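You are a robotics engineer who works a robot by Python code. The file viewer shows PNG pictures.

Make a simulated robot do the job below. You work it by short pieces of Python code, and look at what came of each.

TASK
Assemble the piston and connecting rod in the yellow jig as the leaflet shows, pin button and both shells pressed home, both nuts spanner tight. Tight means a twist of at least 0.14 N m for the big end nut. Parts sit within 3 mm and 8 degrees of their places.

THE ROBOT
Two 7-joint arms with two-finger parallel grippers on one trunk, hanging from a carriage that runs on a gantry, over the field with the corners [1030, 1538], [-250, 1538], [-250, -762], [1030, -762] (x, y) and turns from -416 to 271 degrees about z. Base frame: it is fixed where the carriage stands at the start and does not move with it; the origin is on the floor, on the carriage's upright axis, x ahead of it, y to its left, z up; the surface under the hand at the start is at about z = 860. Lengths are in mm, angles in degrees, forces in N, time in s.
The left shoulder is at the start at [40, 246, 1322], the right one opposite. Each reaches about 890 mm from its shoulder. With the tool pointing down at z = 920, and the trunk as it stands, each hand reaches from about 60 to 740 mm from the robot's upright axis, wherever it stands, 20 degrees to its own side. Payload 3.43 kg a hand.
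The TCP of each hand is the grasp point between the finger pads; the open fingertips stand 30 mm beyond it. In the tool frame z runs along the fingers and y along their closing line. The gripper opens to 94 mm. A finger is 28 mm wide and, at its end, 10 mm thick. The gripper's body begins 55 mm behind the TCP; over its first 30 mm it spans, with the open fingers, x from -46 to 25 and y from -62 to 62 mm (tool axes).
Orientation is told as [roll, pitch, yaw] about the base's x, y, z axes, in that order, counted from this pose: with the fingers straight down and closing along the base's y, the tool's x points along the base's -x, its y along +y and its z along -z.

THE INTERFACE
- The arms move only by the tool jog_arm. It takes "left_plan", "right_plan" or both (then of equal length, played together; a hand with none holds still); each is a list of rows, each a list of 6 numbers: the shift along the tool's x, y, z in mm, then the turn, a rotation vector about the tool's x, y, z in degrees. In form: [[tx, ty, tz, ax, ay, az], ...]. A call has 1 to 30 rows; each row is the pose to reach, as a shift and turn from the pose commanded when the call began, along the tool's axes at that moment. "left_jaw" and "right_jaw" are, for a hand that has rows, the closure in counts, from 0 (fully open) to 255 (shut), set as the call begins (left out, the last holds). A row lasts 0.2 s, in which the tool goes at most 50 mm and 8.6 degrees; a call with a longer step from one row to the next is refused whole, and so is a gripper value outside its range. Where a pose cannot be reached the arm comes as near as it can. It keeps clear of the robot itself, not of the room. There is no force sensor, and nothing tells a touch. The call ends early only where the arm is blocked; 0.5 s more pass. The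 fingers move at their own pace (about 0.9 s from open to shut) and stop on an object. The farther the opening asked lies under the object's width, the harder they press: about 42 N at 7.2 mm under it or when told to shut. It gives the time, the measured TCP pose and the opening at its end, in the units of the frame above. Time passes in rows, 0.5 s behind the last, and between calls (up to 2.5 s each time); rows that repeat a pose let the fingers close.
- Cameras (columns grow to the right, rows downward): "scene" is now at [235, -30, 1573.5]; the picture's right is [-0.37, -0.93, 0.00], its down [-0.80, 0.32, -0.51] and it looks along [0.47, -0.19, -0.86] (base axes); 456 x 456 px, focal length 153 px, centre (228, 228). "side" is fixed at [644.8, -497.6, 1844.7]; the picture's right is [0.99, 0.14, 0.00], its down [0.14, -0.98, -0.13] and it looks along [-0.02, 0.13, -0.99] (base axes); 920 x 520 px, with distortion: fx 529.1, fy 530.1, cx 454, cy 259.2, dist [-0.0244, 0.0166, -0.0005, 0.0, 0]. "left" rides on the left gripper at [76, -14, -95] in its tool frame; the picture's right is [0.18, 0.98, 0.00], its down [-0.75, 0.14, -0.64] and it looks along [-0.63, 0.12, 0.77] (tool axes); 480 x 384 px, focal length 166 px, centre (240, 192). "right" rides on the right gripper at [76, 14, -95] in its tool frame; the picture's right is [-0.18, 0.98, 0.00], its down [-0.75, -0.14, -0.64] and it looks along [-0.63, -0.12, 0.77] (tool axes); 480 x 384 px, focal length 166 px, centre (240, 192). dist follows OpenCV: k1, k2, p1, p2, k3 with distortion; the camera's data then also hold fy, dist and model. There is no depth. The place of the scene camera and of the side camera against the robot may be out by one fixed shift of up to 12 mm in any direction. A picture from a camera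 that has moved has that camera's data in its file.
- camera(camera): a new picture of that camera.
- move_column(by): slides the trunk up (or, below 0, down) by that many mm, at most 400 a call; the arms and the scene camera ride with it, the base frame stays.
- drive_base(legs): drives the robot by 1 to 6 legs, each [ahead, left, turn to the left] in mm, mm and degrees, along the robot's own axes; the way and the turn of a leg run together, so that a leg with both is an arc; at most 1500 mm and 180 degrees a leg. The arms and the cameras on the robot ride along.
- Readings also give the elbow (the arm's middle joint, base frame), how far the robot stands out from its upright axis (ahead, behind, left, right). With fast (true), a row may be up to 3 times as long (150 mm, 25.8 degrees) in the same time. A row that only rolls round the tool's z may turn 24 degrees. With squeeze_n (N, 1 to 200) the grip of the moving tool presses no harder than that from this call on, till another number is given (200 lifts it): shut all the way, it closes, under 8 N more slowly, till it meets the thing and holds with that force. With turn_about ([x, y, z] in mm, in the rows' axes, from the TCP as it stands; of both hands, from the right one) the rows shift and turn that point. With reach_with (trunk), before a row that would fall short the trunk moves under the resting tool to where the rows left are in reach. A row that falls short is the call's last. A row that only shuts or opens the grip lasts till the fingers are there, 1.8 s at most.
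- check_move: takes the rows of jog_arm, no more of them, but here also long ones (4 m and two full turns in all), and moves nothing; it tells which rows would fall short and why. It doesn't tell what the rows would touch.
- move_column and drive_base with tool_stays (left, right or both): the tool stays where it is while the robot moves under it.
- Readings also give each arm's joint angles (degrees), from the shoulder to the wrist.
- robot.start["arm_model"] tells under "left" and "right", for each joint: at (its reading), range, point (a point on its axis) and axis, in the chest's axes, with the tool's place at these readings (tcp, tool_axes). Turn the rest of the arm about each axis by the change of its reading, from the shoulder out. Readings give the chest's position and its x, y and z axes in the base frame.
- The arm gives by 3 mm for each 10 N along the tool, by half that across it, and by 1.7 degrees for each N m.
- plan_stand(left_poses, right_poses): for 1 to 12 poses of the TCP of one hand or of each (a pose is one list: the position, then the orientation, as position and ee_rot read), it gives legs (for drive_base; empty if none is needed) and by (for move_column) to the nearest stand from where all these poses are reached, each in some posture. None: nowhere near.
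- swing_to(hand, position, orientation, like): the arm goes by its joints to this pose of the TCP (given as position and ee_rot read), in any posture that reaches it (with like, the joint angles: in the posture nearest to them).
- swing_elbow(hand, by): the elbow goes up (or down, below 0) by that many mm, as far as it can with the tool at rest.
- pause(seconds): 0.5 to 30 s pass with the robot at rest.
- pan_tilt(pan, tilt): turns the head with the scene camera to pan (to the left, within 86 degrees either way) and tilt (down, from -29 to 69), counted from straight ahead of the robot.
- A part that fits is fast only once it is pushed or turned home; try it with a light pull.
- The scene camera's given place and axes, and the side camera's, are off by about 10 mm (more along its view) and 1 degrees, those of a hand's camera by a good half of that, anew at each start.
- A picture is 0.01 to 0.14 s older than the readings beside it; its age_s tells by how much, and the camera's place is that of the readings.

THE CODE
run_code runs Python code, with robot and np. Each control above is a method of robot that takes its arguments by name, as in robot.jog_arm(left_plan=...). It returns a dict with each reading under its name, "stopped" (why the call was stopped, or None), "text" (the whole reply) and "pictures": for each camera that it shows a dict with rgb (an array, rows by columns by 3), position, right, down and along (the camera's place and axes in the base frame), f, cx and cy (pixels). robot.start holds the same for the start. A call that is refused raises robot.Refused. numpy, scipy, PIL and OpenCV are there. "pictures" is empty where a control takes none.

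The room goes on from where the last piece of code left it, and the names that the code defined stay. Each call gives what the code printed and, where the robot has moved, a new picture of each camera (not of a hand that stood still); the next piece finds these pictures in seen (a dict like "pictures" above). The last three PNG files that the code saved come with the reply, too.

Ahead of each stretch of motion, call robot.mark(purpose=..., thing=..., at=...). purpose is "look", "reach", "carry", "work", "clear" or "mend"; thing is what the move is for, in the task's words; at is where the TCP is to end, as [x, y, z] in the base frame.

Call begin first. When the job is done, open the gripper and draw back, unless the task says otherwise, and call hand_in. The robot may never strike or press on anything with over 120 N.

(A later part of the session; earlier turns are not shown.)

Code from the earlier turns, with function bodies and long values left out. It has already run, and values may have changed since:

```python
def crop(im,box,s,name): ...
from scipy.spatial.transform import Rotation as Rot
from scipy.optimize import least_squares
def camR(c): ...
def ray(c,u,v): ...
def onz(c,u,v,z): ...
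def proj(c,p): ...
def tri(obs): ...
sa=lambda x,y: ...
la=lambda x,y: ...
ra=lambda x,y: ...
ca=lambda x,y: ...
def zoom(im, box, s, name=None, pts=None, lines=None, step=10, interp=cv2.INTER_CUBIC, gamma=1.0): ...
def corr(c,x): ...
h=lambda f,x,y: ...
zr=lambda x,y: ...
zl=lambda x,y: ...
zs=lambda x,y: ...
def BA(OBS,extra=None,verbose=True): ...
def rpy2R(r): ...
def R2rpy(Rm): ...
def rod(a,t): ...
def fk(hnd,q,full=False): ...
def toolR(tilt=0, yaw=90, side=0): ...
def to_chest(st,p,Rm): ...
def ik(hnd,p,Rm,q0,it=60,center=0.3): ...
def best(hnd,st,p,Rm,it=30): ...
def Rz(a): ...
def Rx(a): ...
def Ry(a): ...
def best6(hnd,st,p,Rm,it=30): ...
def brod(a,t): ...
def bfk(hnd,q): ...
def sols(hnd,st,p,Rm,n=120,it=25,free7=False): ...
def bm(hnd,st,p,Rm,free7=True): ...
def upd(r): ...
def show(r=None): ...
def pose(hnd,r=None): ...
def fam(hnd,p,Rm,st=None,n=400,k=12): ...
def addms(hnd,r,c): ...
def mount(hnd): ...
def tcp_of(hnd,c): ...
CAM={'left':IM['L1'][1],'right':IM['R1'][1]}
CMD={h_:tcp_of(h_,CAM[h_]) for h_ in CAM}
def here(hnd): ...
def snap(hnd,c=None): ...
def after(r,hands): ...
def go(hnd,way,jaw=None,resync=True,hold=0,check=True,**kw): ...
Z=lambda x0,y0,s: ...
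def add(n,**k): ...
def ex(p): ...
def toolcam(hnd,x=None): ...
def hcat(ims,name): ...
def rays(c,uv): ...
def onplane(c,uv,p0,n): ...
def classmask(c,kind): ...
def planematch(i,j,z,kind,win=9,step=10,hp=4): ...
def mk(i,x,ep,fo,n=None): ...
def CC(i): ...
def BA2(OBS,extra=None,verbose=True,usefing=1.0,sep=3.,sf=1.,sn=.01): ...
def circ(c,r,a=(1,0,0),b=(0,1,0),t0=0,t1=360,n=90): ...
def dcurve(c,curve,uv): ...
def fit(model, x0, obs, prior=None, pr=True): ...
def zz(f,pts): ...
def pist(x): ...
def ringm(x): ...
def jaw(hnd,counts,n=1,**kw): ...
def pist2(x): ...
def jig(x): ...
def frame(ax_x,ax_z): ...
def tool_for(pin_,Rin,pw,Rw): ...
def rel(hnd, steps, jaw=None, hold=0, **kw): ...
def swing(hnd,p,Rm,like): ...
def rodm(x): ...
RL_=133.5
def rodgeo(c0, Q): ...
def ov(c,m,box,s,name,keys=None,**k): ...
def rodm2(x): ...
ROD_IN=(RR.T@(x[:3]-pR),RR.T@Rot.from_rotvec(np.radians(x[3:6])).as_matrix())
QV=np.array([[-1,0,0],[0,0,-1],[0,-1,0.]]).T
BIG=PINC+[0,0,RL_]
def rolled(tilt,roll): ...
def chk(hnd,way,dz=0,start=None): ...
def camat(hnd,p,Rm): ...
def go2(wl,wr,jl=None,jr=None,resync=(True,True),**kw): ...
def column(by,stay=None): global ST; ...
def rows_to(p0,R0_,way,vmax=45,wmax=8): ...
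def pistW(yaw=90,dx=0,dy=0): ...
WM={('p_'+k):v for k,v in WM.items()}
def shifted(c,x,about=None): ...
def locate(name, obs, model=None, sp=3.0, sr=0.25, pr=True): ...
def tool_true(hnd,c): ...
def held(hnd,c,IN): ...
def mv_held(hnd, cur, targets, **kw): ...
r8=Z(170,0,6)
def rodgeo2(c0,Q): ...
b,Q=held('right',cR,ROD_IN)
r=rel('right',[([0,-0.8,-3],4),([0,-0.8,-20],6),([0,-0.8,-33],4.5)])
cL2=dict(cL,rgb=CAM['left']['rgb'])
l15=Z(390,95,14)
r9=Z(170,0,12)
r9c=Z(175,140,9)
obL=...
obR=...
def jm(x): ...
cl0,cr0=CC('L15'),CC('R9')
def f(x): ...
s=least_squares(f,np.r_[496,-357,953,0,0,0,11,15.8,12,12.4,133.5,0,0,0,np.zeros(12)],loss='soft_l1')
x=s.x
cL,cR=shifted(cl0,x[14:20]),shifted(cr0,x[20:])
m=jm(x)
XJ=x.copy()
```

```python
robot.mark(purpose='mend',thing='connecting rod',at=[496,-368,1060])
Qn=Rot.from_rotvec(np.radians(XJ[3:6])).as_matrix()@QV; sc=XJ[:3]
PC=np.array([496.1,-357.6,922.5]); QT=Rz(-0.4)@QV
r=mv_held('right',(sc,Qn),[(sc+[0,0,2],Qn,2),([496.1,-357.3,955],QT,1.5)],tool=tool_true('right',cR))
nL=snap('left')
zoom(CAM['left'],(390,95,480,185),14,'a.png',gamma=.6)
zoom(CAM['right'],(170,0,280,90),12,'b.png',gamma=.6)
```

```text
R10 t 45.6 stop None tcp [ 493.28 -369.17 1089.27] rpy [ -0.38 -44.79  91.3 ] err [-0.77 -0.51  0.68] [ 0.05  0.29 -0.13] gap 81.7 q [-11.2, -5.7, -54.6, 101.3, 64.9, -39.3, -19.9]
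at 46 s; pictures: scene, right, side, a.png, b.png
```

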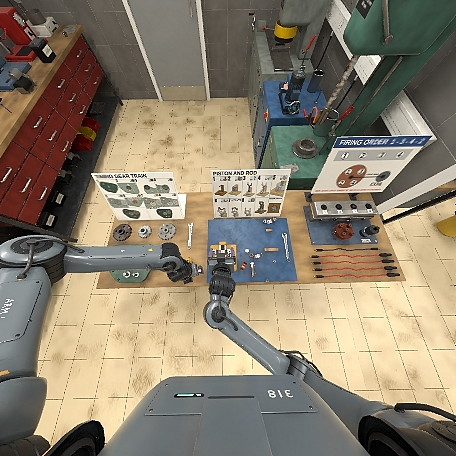

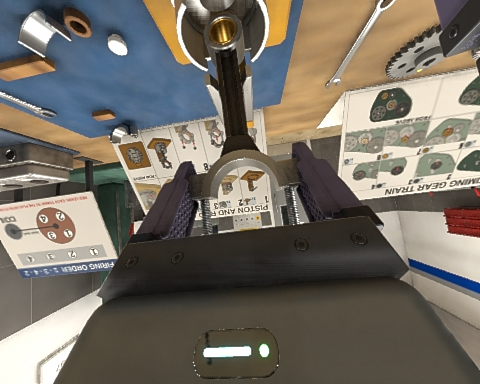

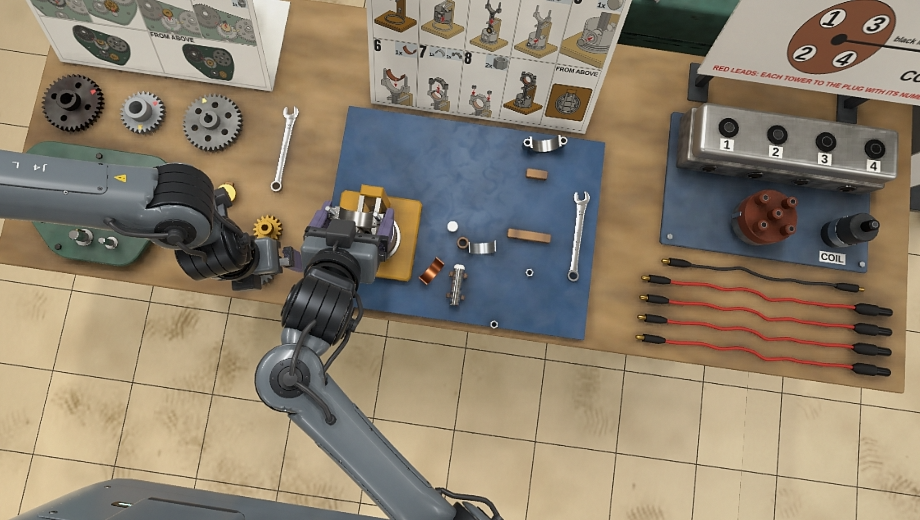

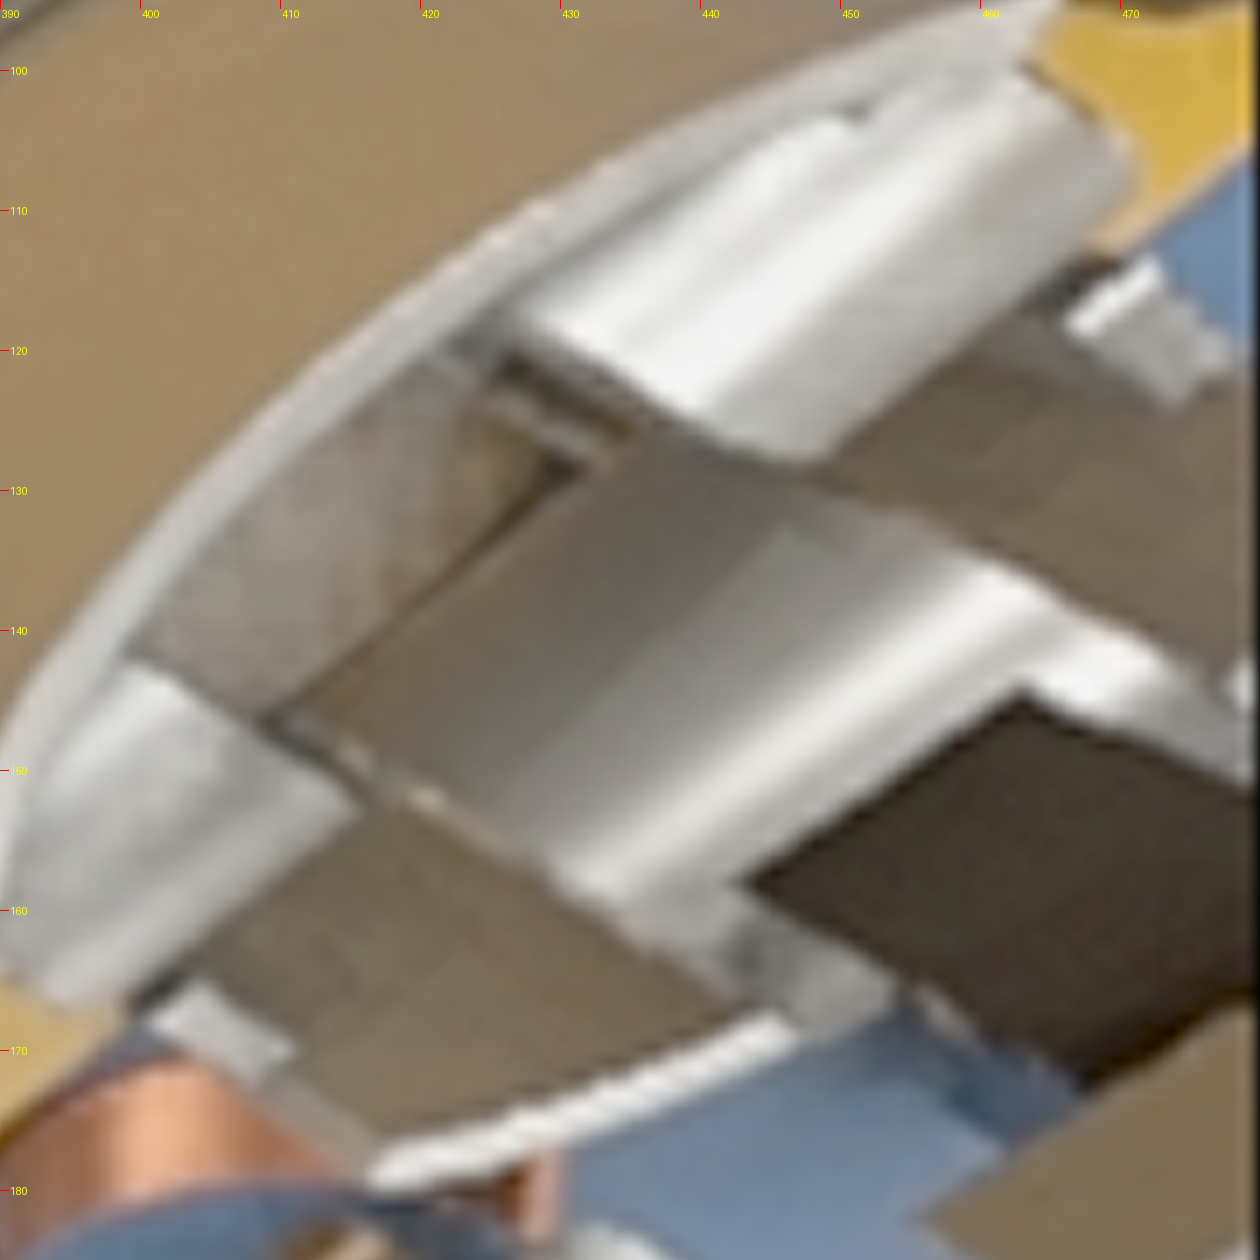

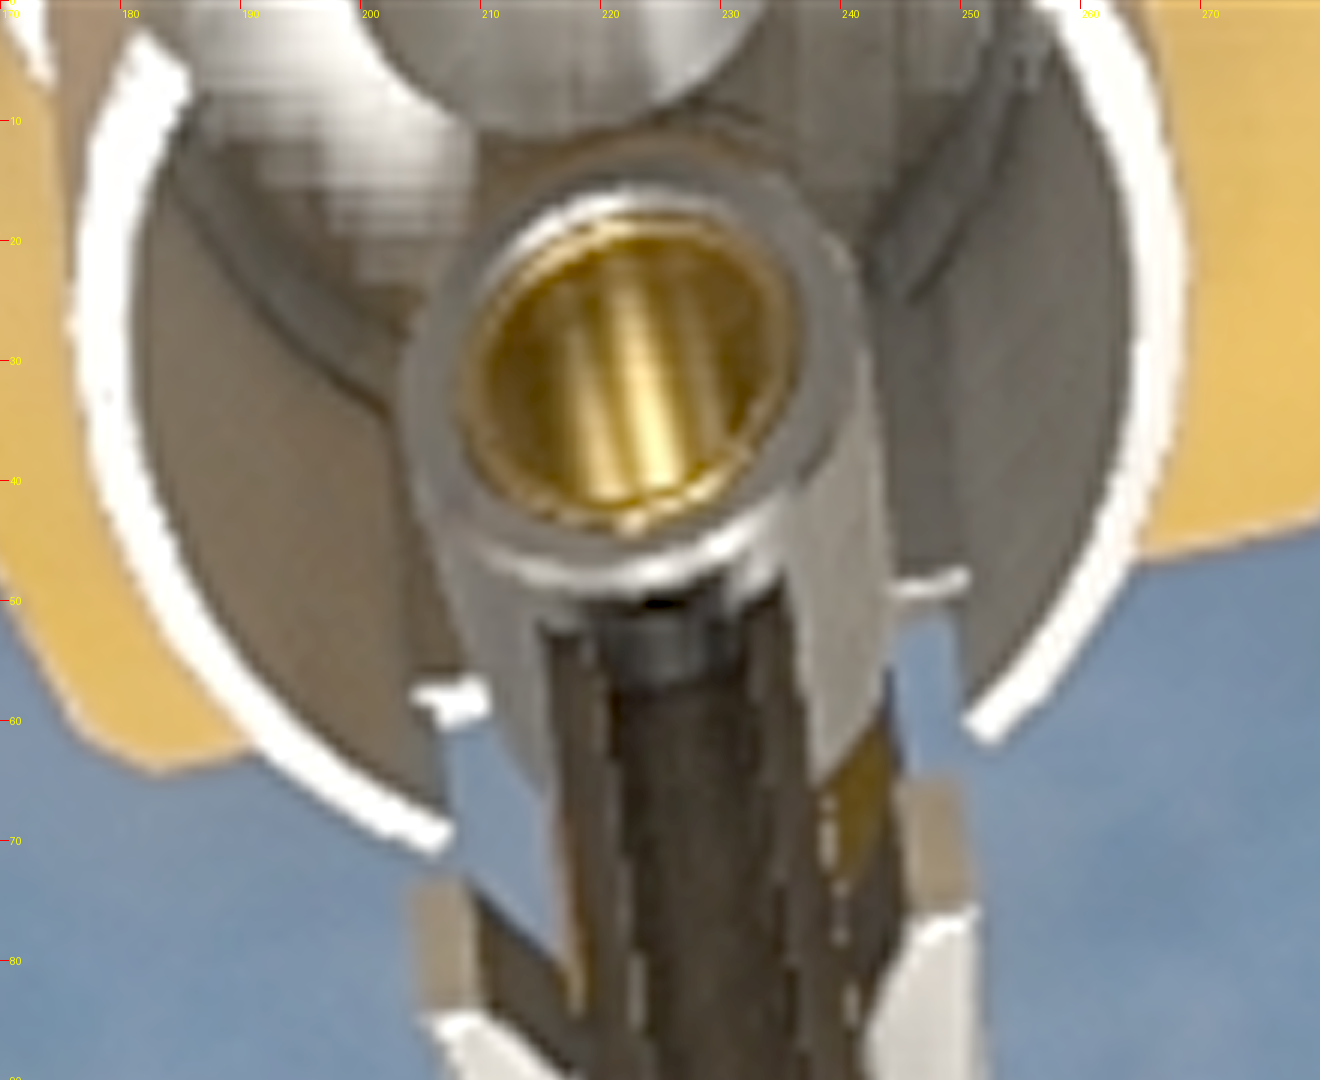

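```python
r=rel('right',[([0,0.9,0],2),([0,0.9,-6],2)])
nL=snap('left')
zoom(CAM['left'],(390,95,480,185),12,'a.png',gamma=.6)
zoom(CAM['right'],(170,0,280,90),9,'b.png',gamma=.6)
```

```text
R11 t 46.7 stop None tcp [ 493.87 -368.75 1084.11] rpy [ -0.39 -44.76  91.21] err [-0.18 -1.    1.52] [ 0.02  0.28 -0.23] gap 81.7 q [-11.1, -5.5, -54.2, 100.4, 63.8, -39.1, -18.6]
at 47 s; pictures: scene, right, side, a.png, b.png
```

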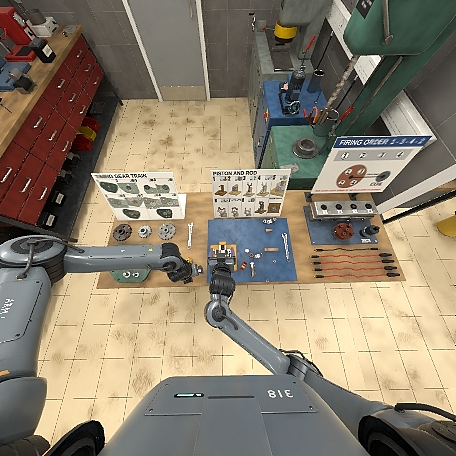

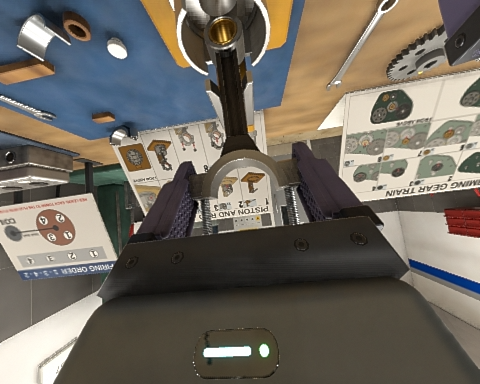

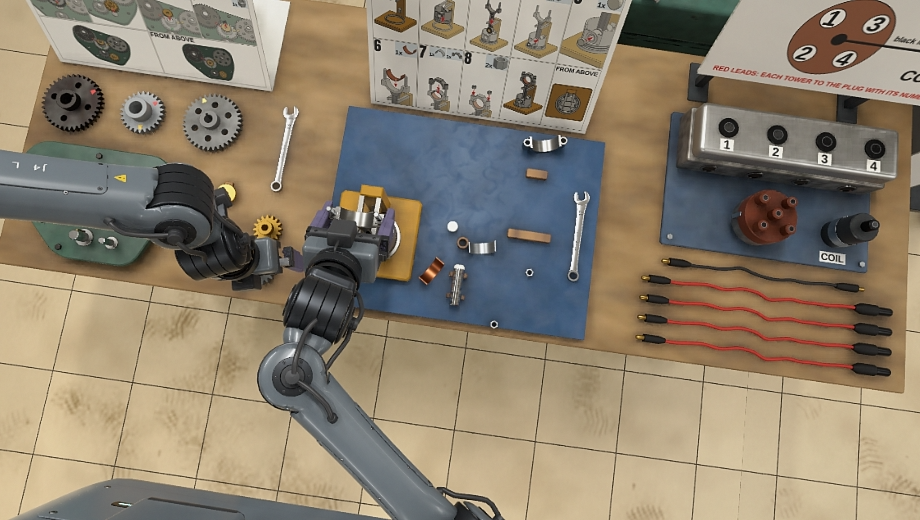

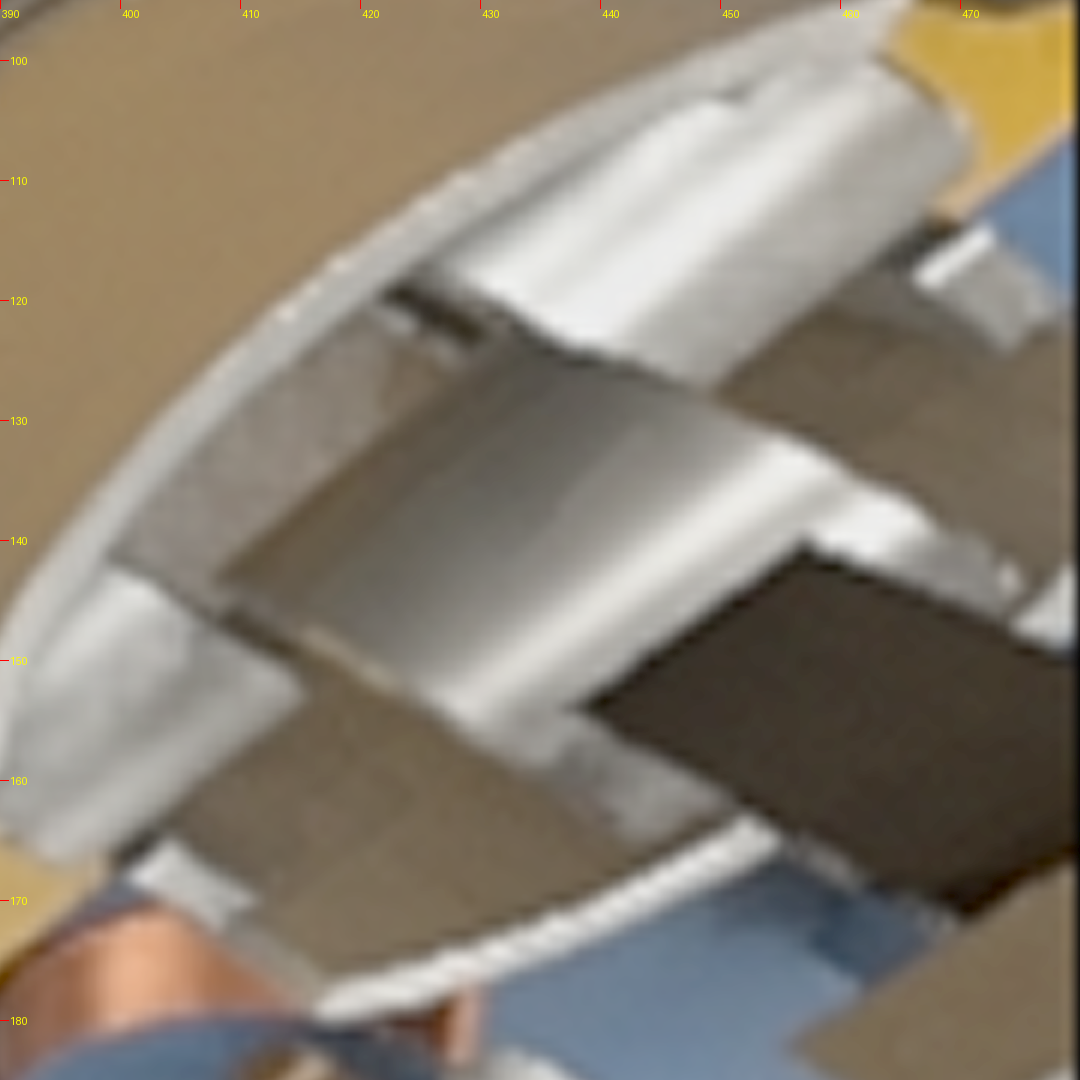

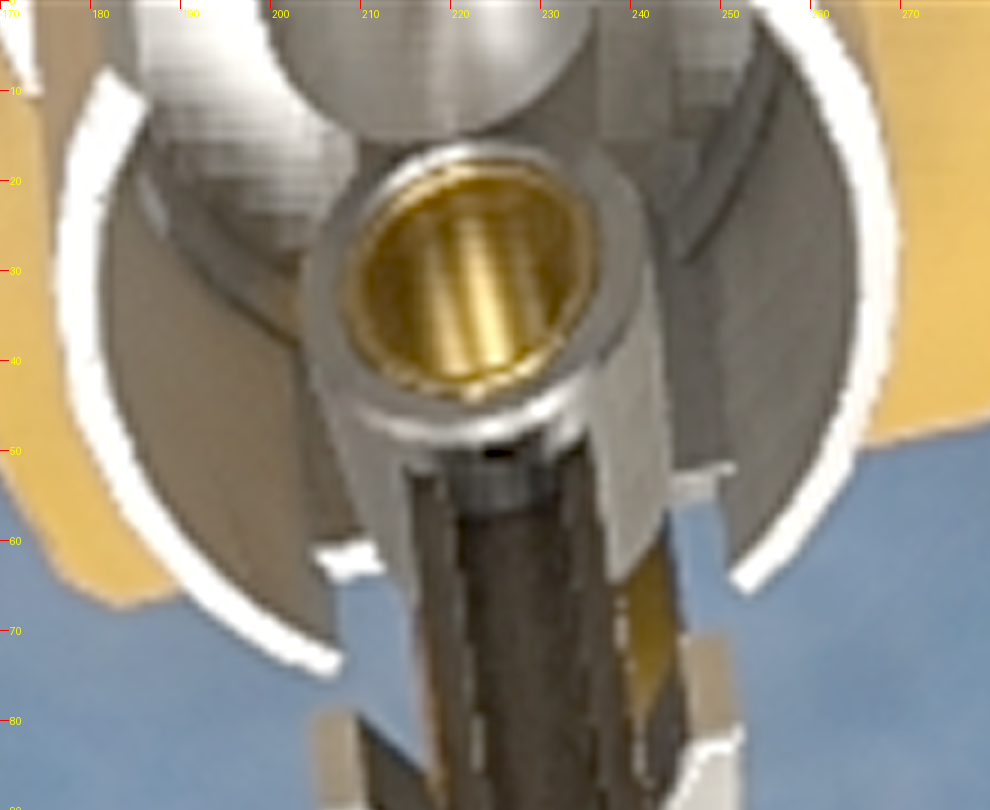

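```python
robot.mark(purpose='carry',thing='connecting rod',at=[494,-369,1056])
def err(hnd): return here(hnd)[0]-CMD[hnd][0]
e0=err('right')
r=rel('right',[([0,0,-11],4)])
if err('right')[2]-e0[2]<2.5: r=rel('right',[([0,0,-13],4)])
nL=snap('left')
zoom(CAM['left'],(380,85,480,185),10,'a.png',gamma=.6)
zoom(CAM['right'],(160,0,300,130),8,'b.png',gamma=.6)
```

```text
R12 t 47.6 stop None tcp [ 493.06 -368.49 1071.27] rpy [ -0.55 -44.75  91.36] err [-0.99 -0.73 -0.31] [ 0.01  0.17 -0.19] gap 81.7 q [-11.2, -5.2, -53.8, 98.6, 61.9, -38.3, -16.2]
R13 t 48.9 stop None tcp [ 494.11 -368.66 1060.02] rpy [ -0.45 -44.83  91.31] err [ 0.05 -0.9   1.43] [ 0.09  0.24 -0.17] gap 81.7 q [-11.3, -4.9, -53.3, 96.8, 59.7, -37.5, -13.6]
at 49 s; pictures: scene, right, side, a.png, b.png
```

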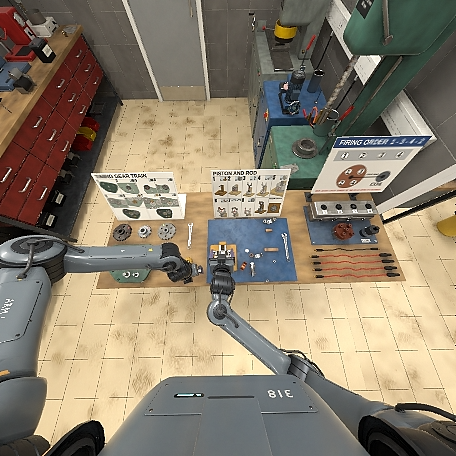

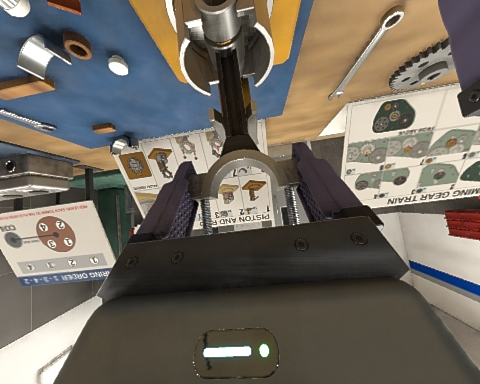

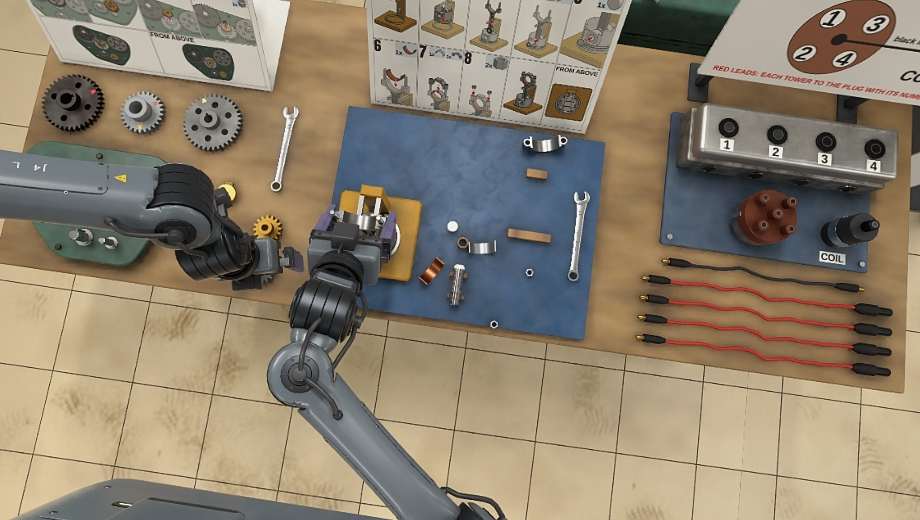

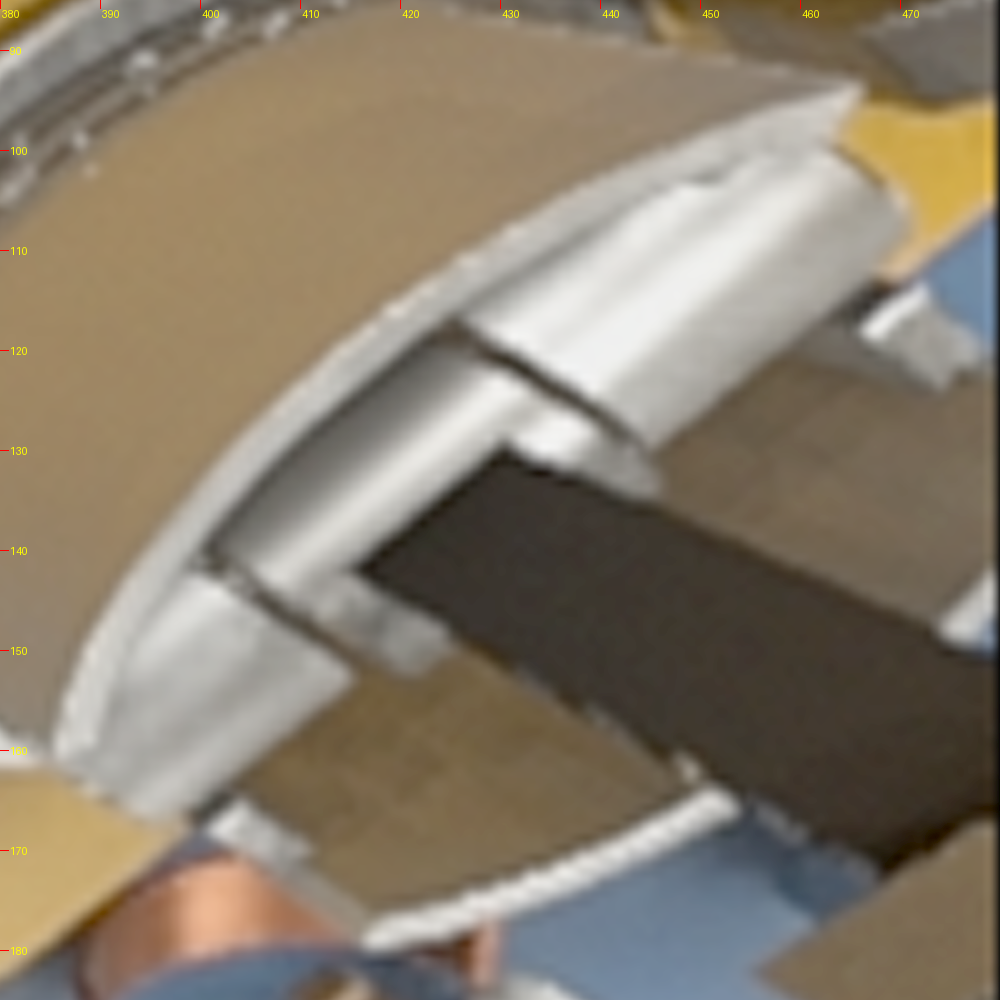

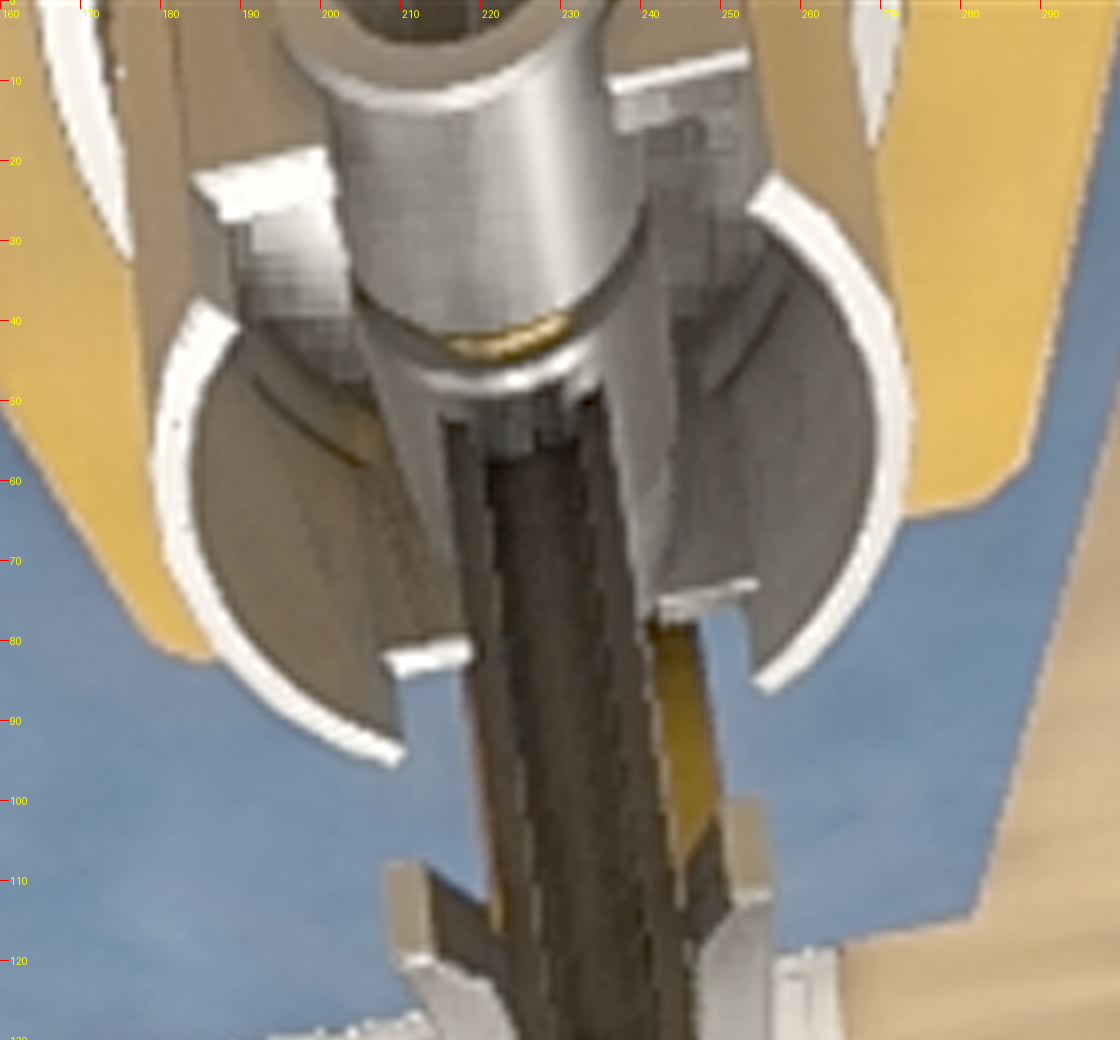

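```python
r=rel('right',[([0.4,0,-6.5],2.2)])
nL=snap('left')
zoom(CAM['left'],(380,85,480,185),10,'a.png',gamma=.6)
zoom(CAM['right'],(160,0,300,160),8,'b.png',gamma=.6)
```

```text
R14 t 49.7 stop None tcp [ 492.28 -368.54 1055.64] rpy [ -0.58 -44.7   91.32] err [-2.17 -0.78  3.56] [-0.04  0.15 -0.25] gap 81.7 q [-11.3, -4.8, -53.1, 96.1, 59.0, -37.2, -12.8]
at 50 s; pictures: scene, right, side, a.png, b.png
```

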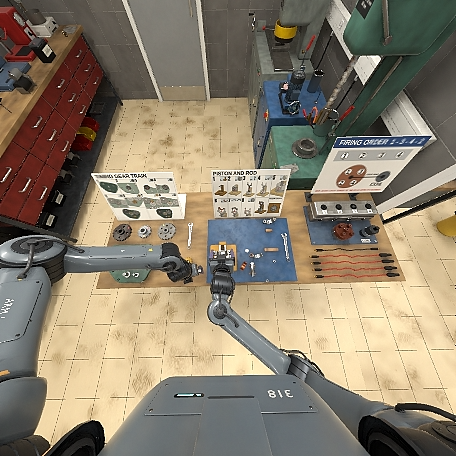

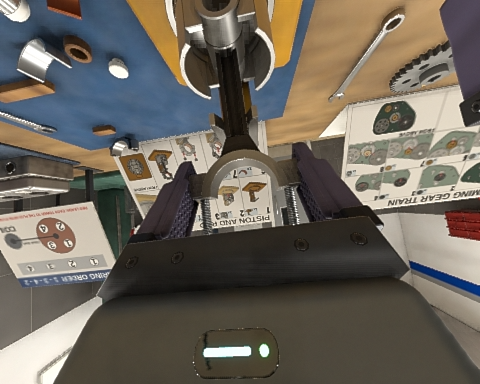

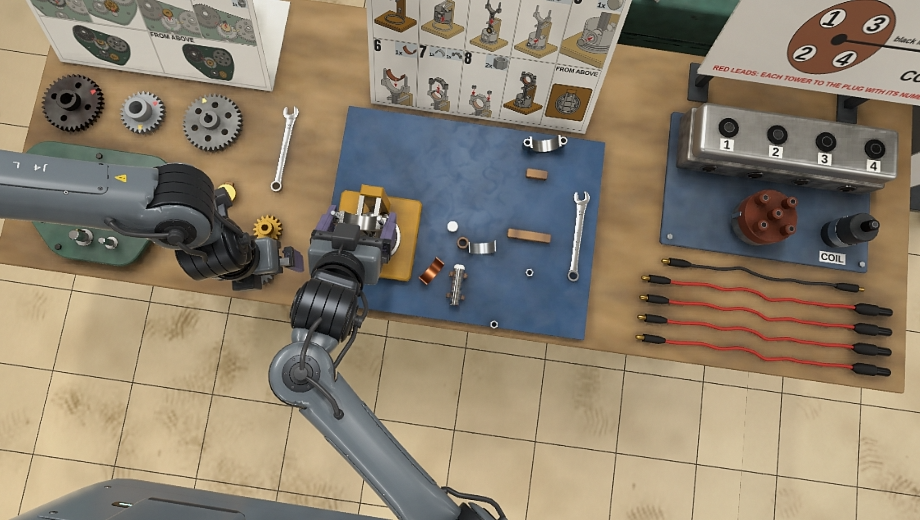

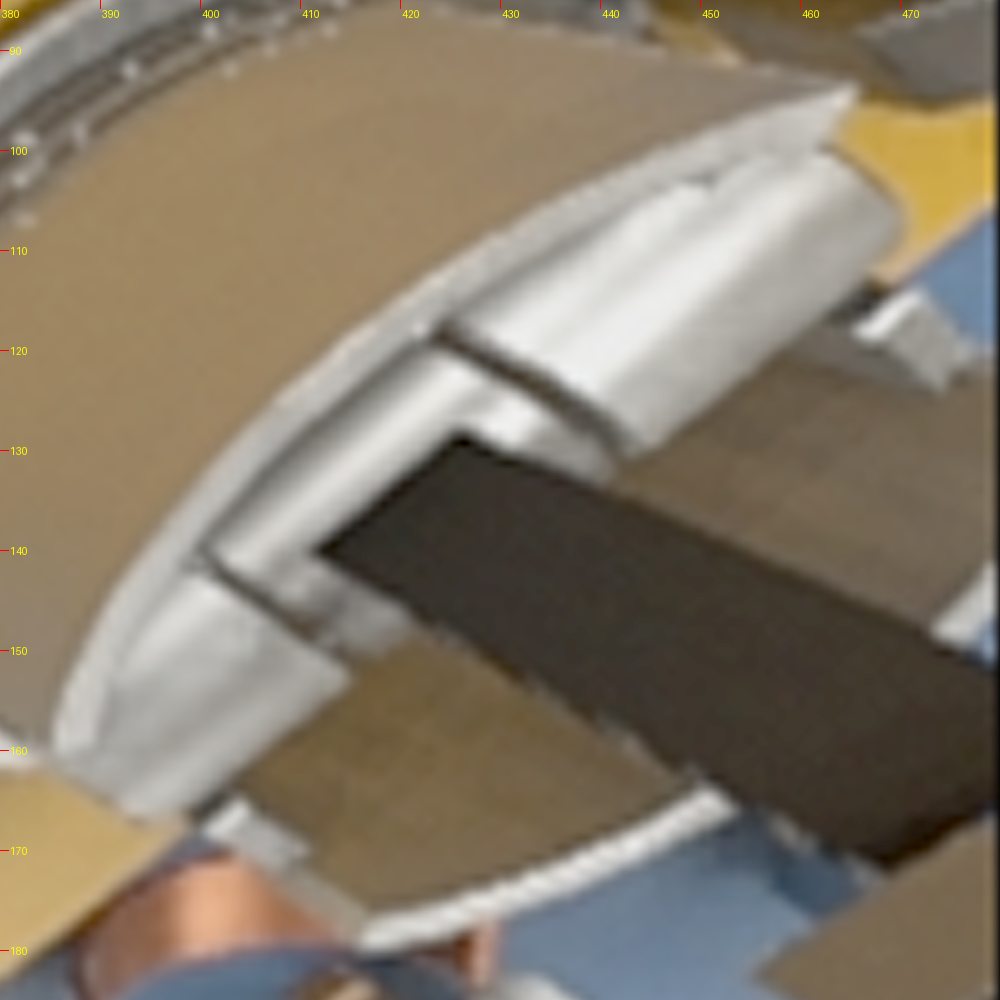

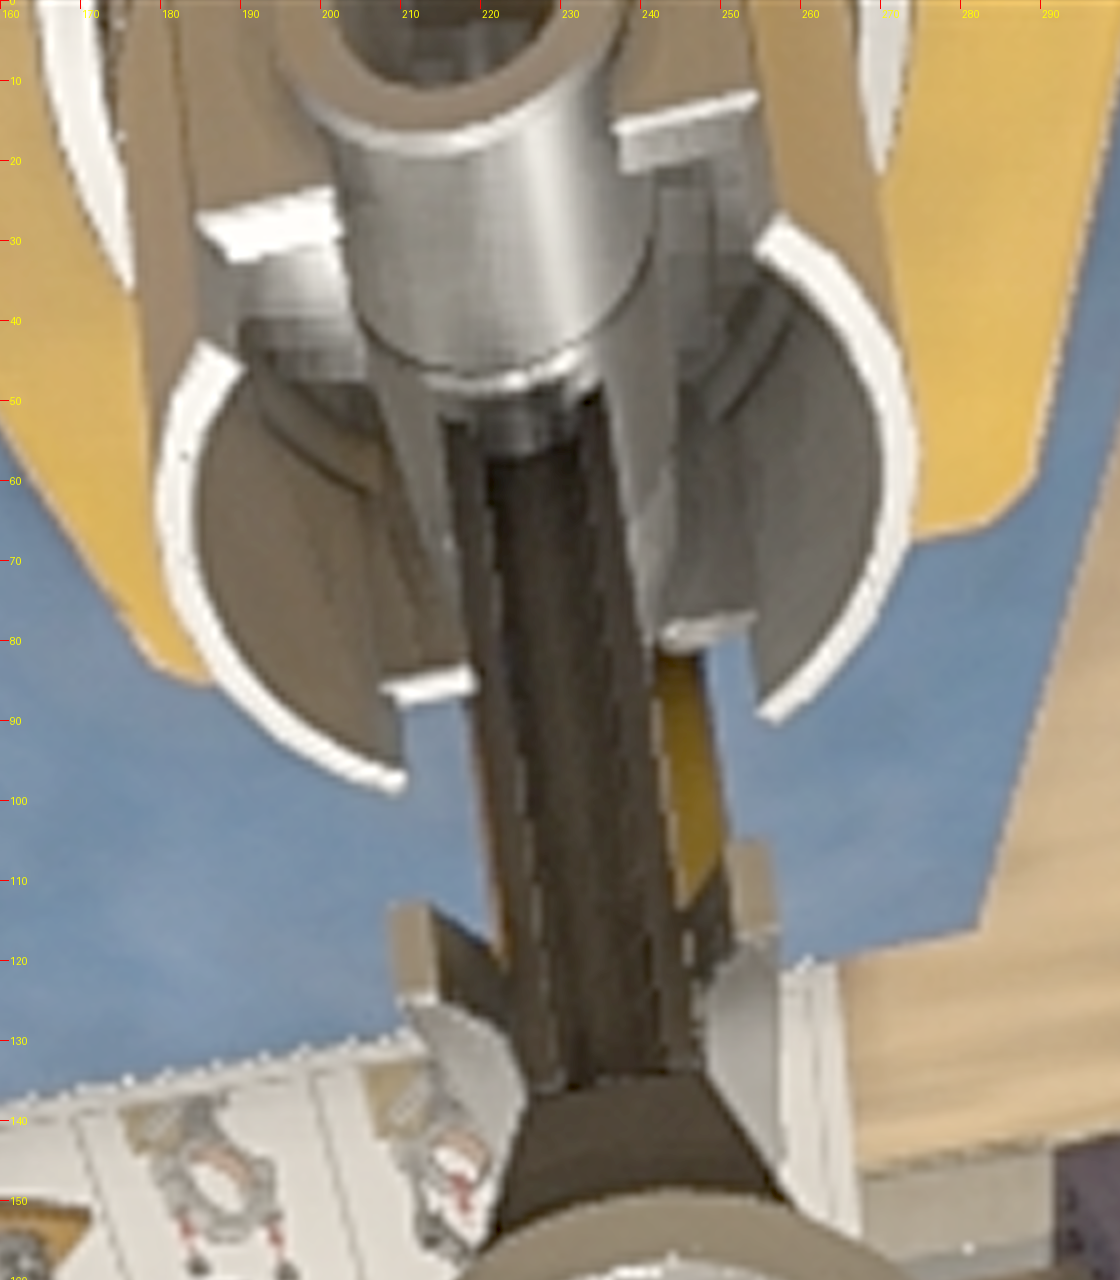

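```python
pt,Rt=tool_true('right',cR); Qn=Rot.from_rotvec(np.radians(XJ[3:6])).as_matrix()@QV
SE_IN=(Rt.T@(XJ[:3]-pt),Rt.T@Qn)
r14=Z(160,0,8); l19=Z(380,85,10)
WM.update({'p_'+k:v for k,v in pist2([496,-358,949,40,90,51.05,26.5,15.2,10.1,12.4,33]).items()})
c14=locate('R14',[('p_rim',zz(r14,[(170,410),(156,500),(172,610),(230,700),(320,765),(850,275),(900,365),(917,460),(895,570),(840,660)])),('p_e3',[r14(203,341)]),('p_e4',[r14(403,792)]),('p_e2',[r14(783,212)]),('p_e1',[r14(775,723)]),
 ('p_fi',zz(r14,[(372,330),(420,362),(490,373),(560,352),(620,298),(648,245)])),('p_fo',zz(r14,[(310,110),(370,148),(450,150),(530,120),(590,60)])),('ptipR',[r14(400,1003)]),('ptipL',[r14(778,925)])],sr=1,sp=8)
sc,Q=held('right',c14,SE_IN); print(sc,np.degrees(Rot.from_matrix(Q@QV.T).as_rotvec()))
c19=locate('L19',[('p_rim',zz(l19,[(62,700),(130,550),(280,385),(480,240),(700,135)])),('p_e1',[l19(860,90)]),('p_e2',[l19(55,755)]),('p_e3',[l19(355,948)]),('p_fi',zz(l19,[(205,562),(280,622),(348,676)])),('p_ni',zz(l19,[(460,318),(550,372),(630,435)]))],sr=.5)
T=lambda p:np.array(p,float)@Q.T+sc
m=dict(WM,set=T(circ([0,0,10.6],16.2)),seb=T(circ([0,0,-10.6],16.2)),sh=T([[8,-14,7],[8,-14,-7],[8,-90,-7]]),sh2=T([[-8,-90,7],[-8,-14,7],[-8,-14,-7],[-8,-90,-7]]))
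ov(c19,m,(380,85,480,185),10,'a.png',keys=['set','seb','sh','sh2'],gamma=.6); ov(c14,m,(160,0,300,160),8,'b.png',keys=['set','p_fi','p_rim','sh','sh2','prongL','prongR'],gamma=.6)
```

```text
R14 shift [ 3.81 -4.32  1.51 -0.93  0.26  0.16] sd [0.71 0.69 0.93 0.34 0.19 0.24] rms [0.48, 0.17, 0.66, 0.83, 0.44, 0.45, 0.93, 0.32, 1.24]
[ 495.53 -359.54  922.54] [ 0.42 -0.06 -0.59]
L19 shift [ 0.69 -1.02  0.67 -0.6   0.46  0.54] sd [1.14 1.69 1.69 0.4  0.44 0.33] rms [0.5, 0.5, 0.52, 0.29, 0.59, 0.33]
at 50 s; pictures: a.png, b.png
```

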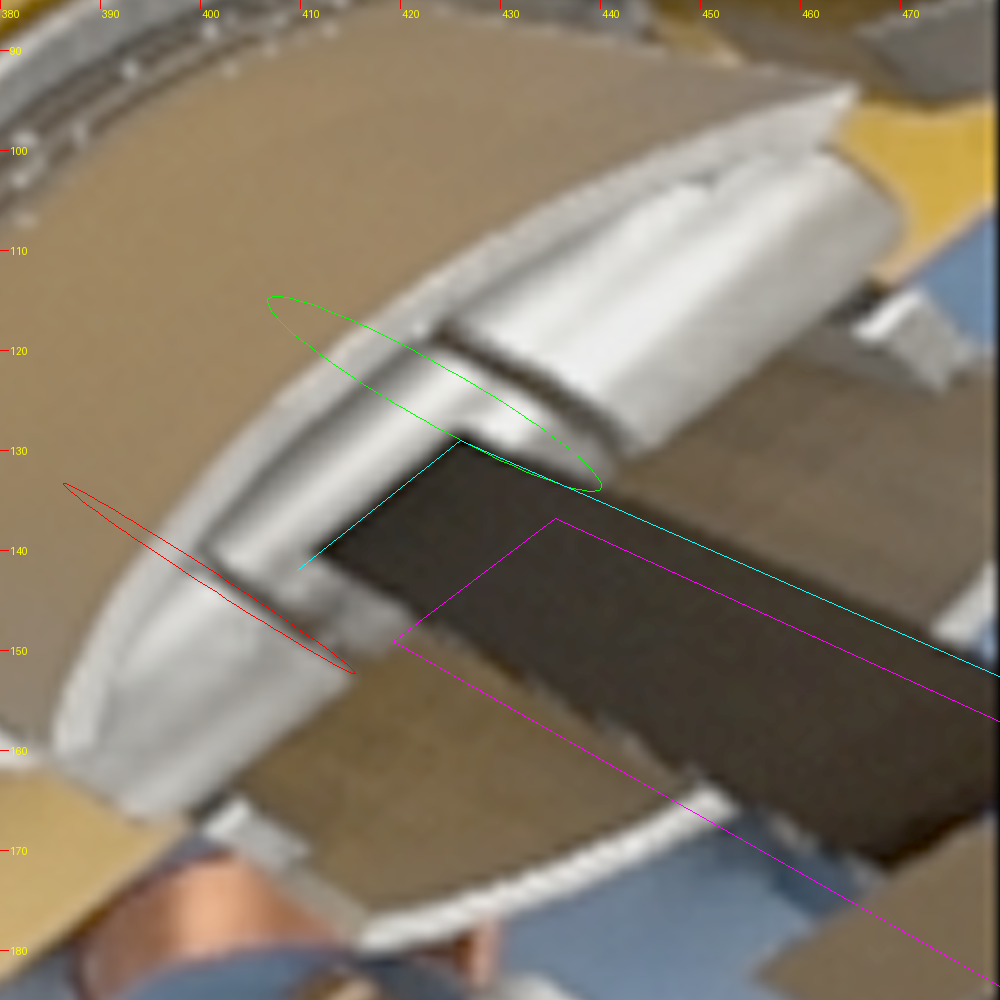

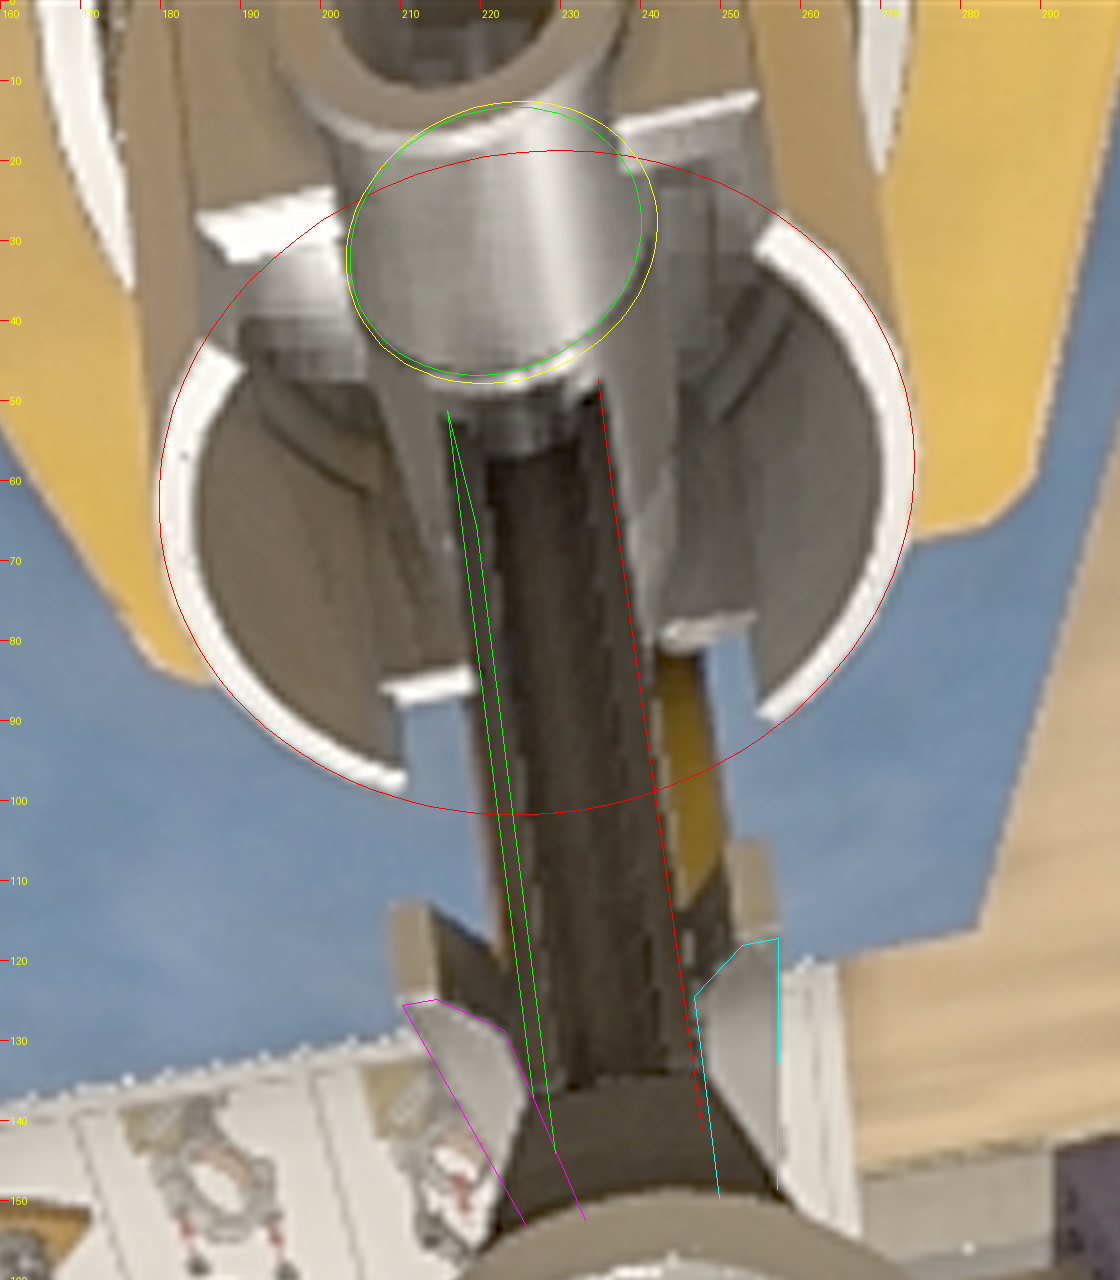

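```python
robot.mark(purpose='clear',thing='connecting rod',at=[494,-410,1095])
r=rel('right',[([0.3,0,2],3)],jaw=0,hold=1)
pR,RR=here('right')
robot.mark(purpose='reach',thing='piston pin',at=[648,-470,950])
r=go('right',[(pR-45*RR[:,2],RR,25),([570,-450,1060],toolR(40,90),45),([648,-475,965],toolR(35,90),35)],jaw=0)
nL=snap('left')
zoom(CAM['right'],(150,0,330,200),6,'a.png'); zoom(CAM['left'],(360,70,480,230),7,'b.png',gamma=.7)
```

```text
R15 t 50.7 stop None tcp [ 491.43 -368.42 1053.95] rpy [ -0.41 -44.7   91.71] err [-3.32 -0.67 -0.13] [-0.04  0.26  0.26] gap 94.1 q [-11.3, -4.6, -53.1, 96.1, 58.5, -37.3, -12.6]
R16 t 53.4 stop None tcp [ 648.19 -477.27  965.74] rpy [  0.   -35.47  89.62] err [ 0.19 -2.27  0.74] [ 0.47  0.   -0.38] gap 94.1 q [-25.8, 20.6, -45.8, 106.3, 41.4, -39.6, 11.3]
at 53 s; pictures: scene, right, side, a.png, b.png
```

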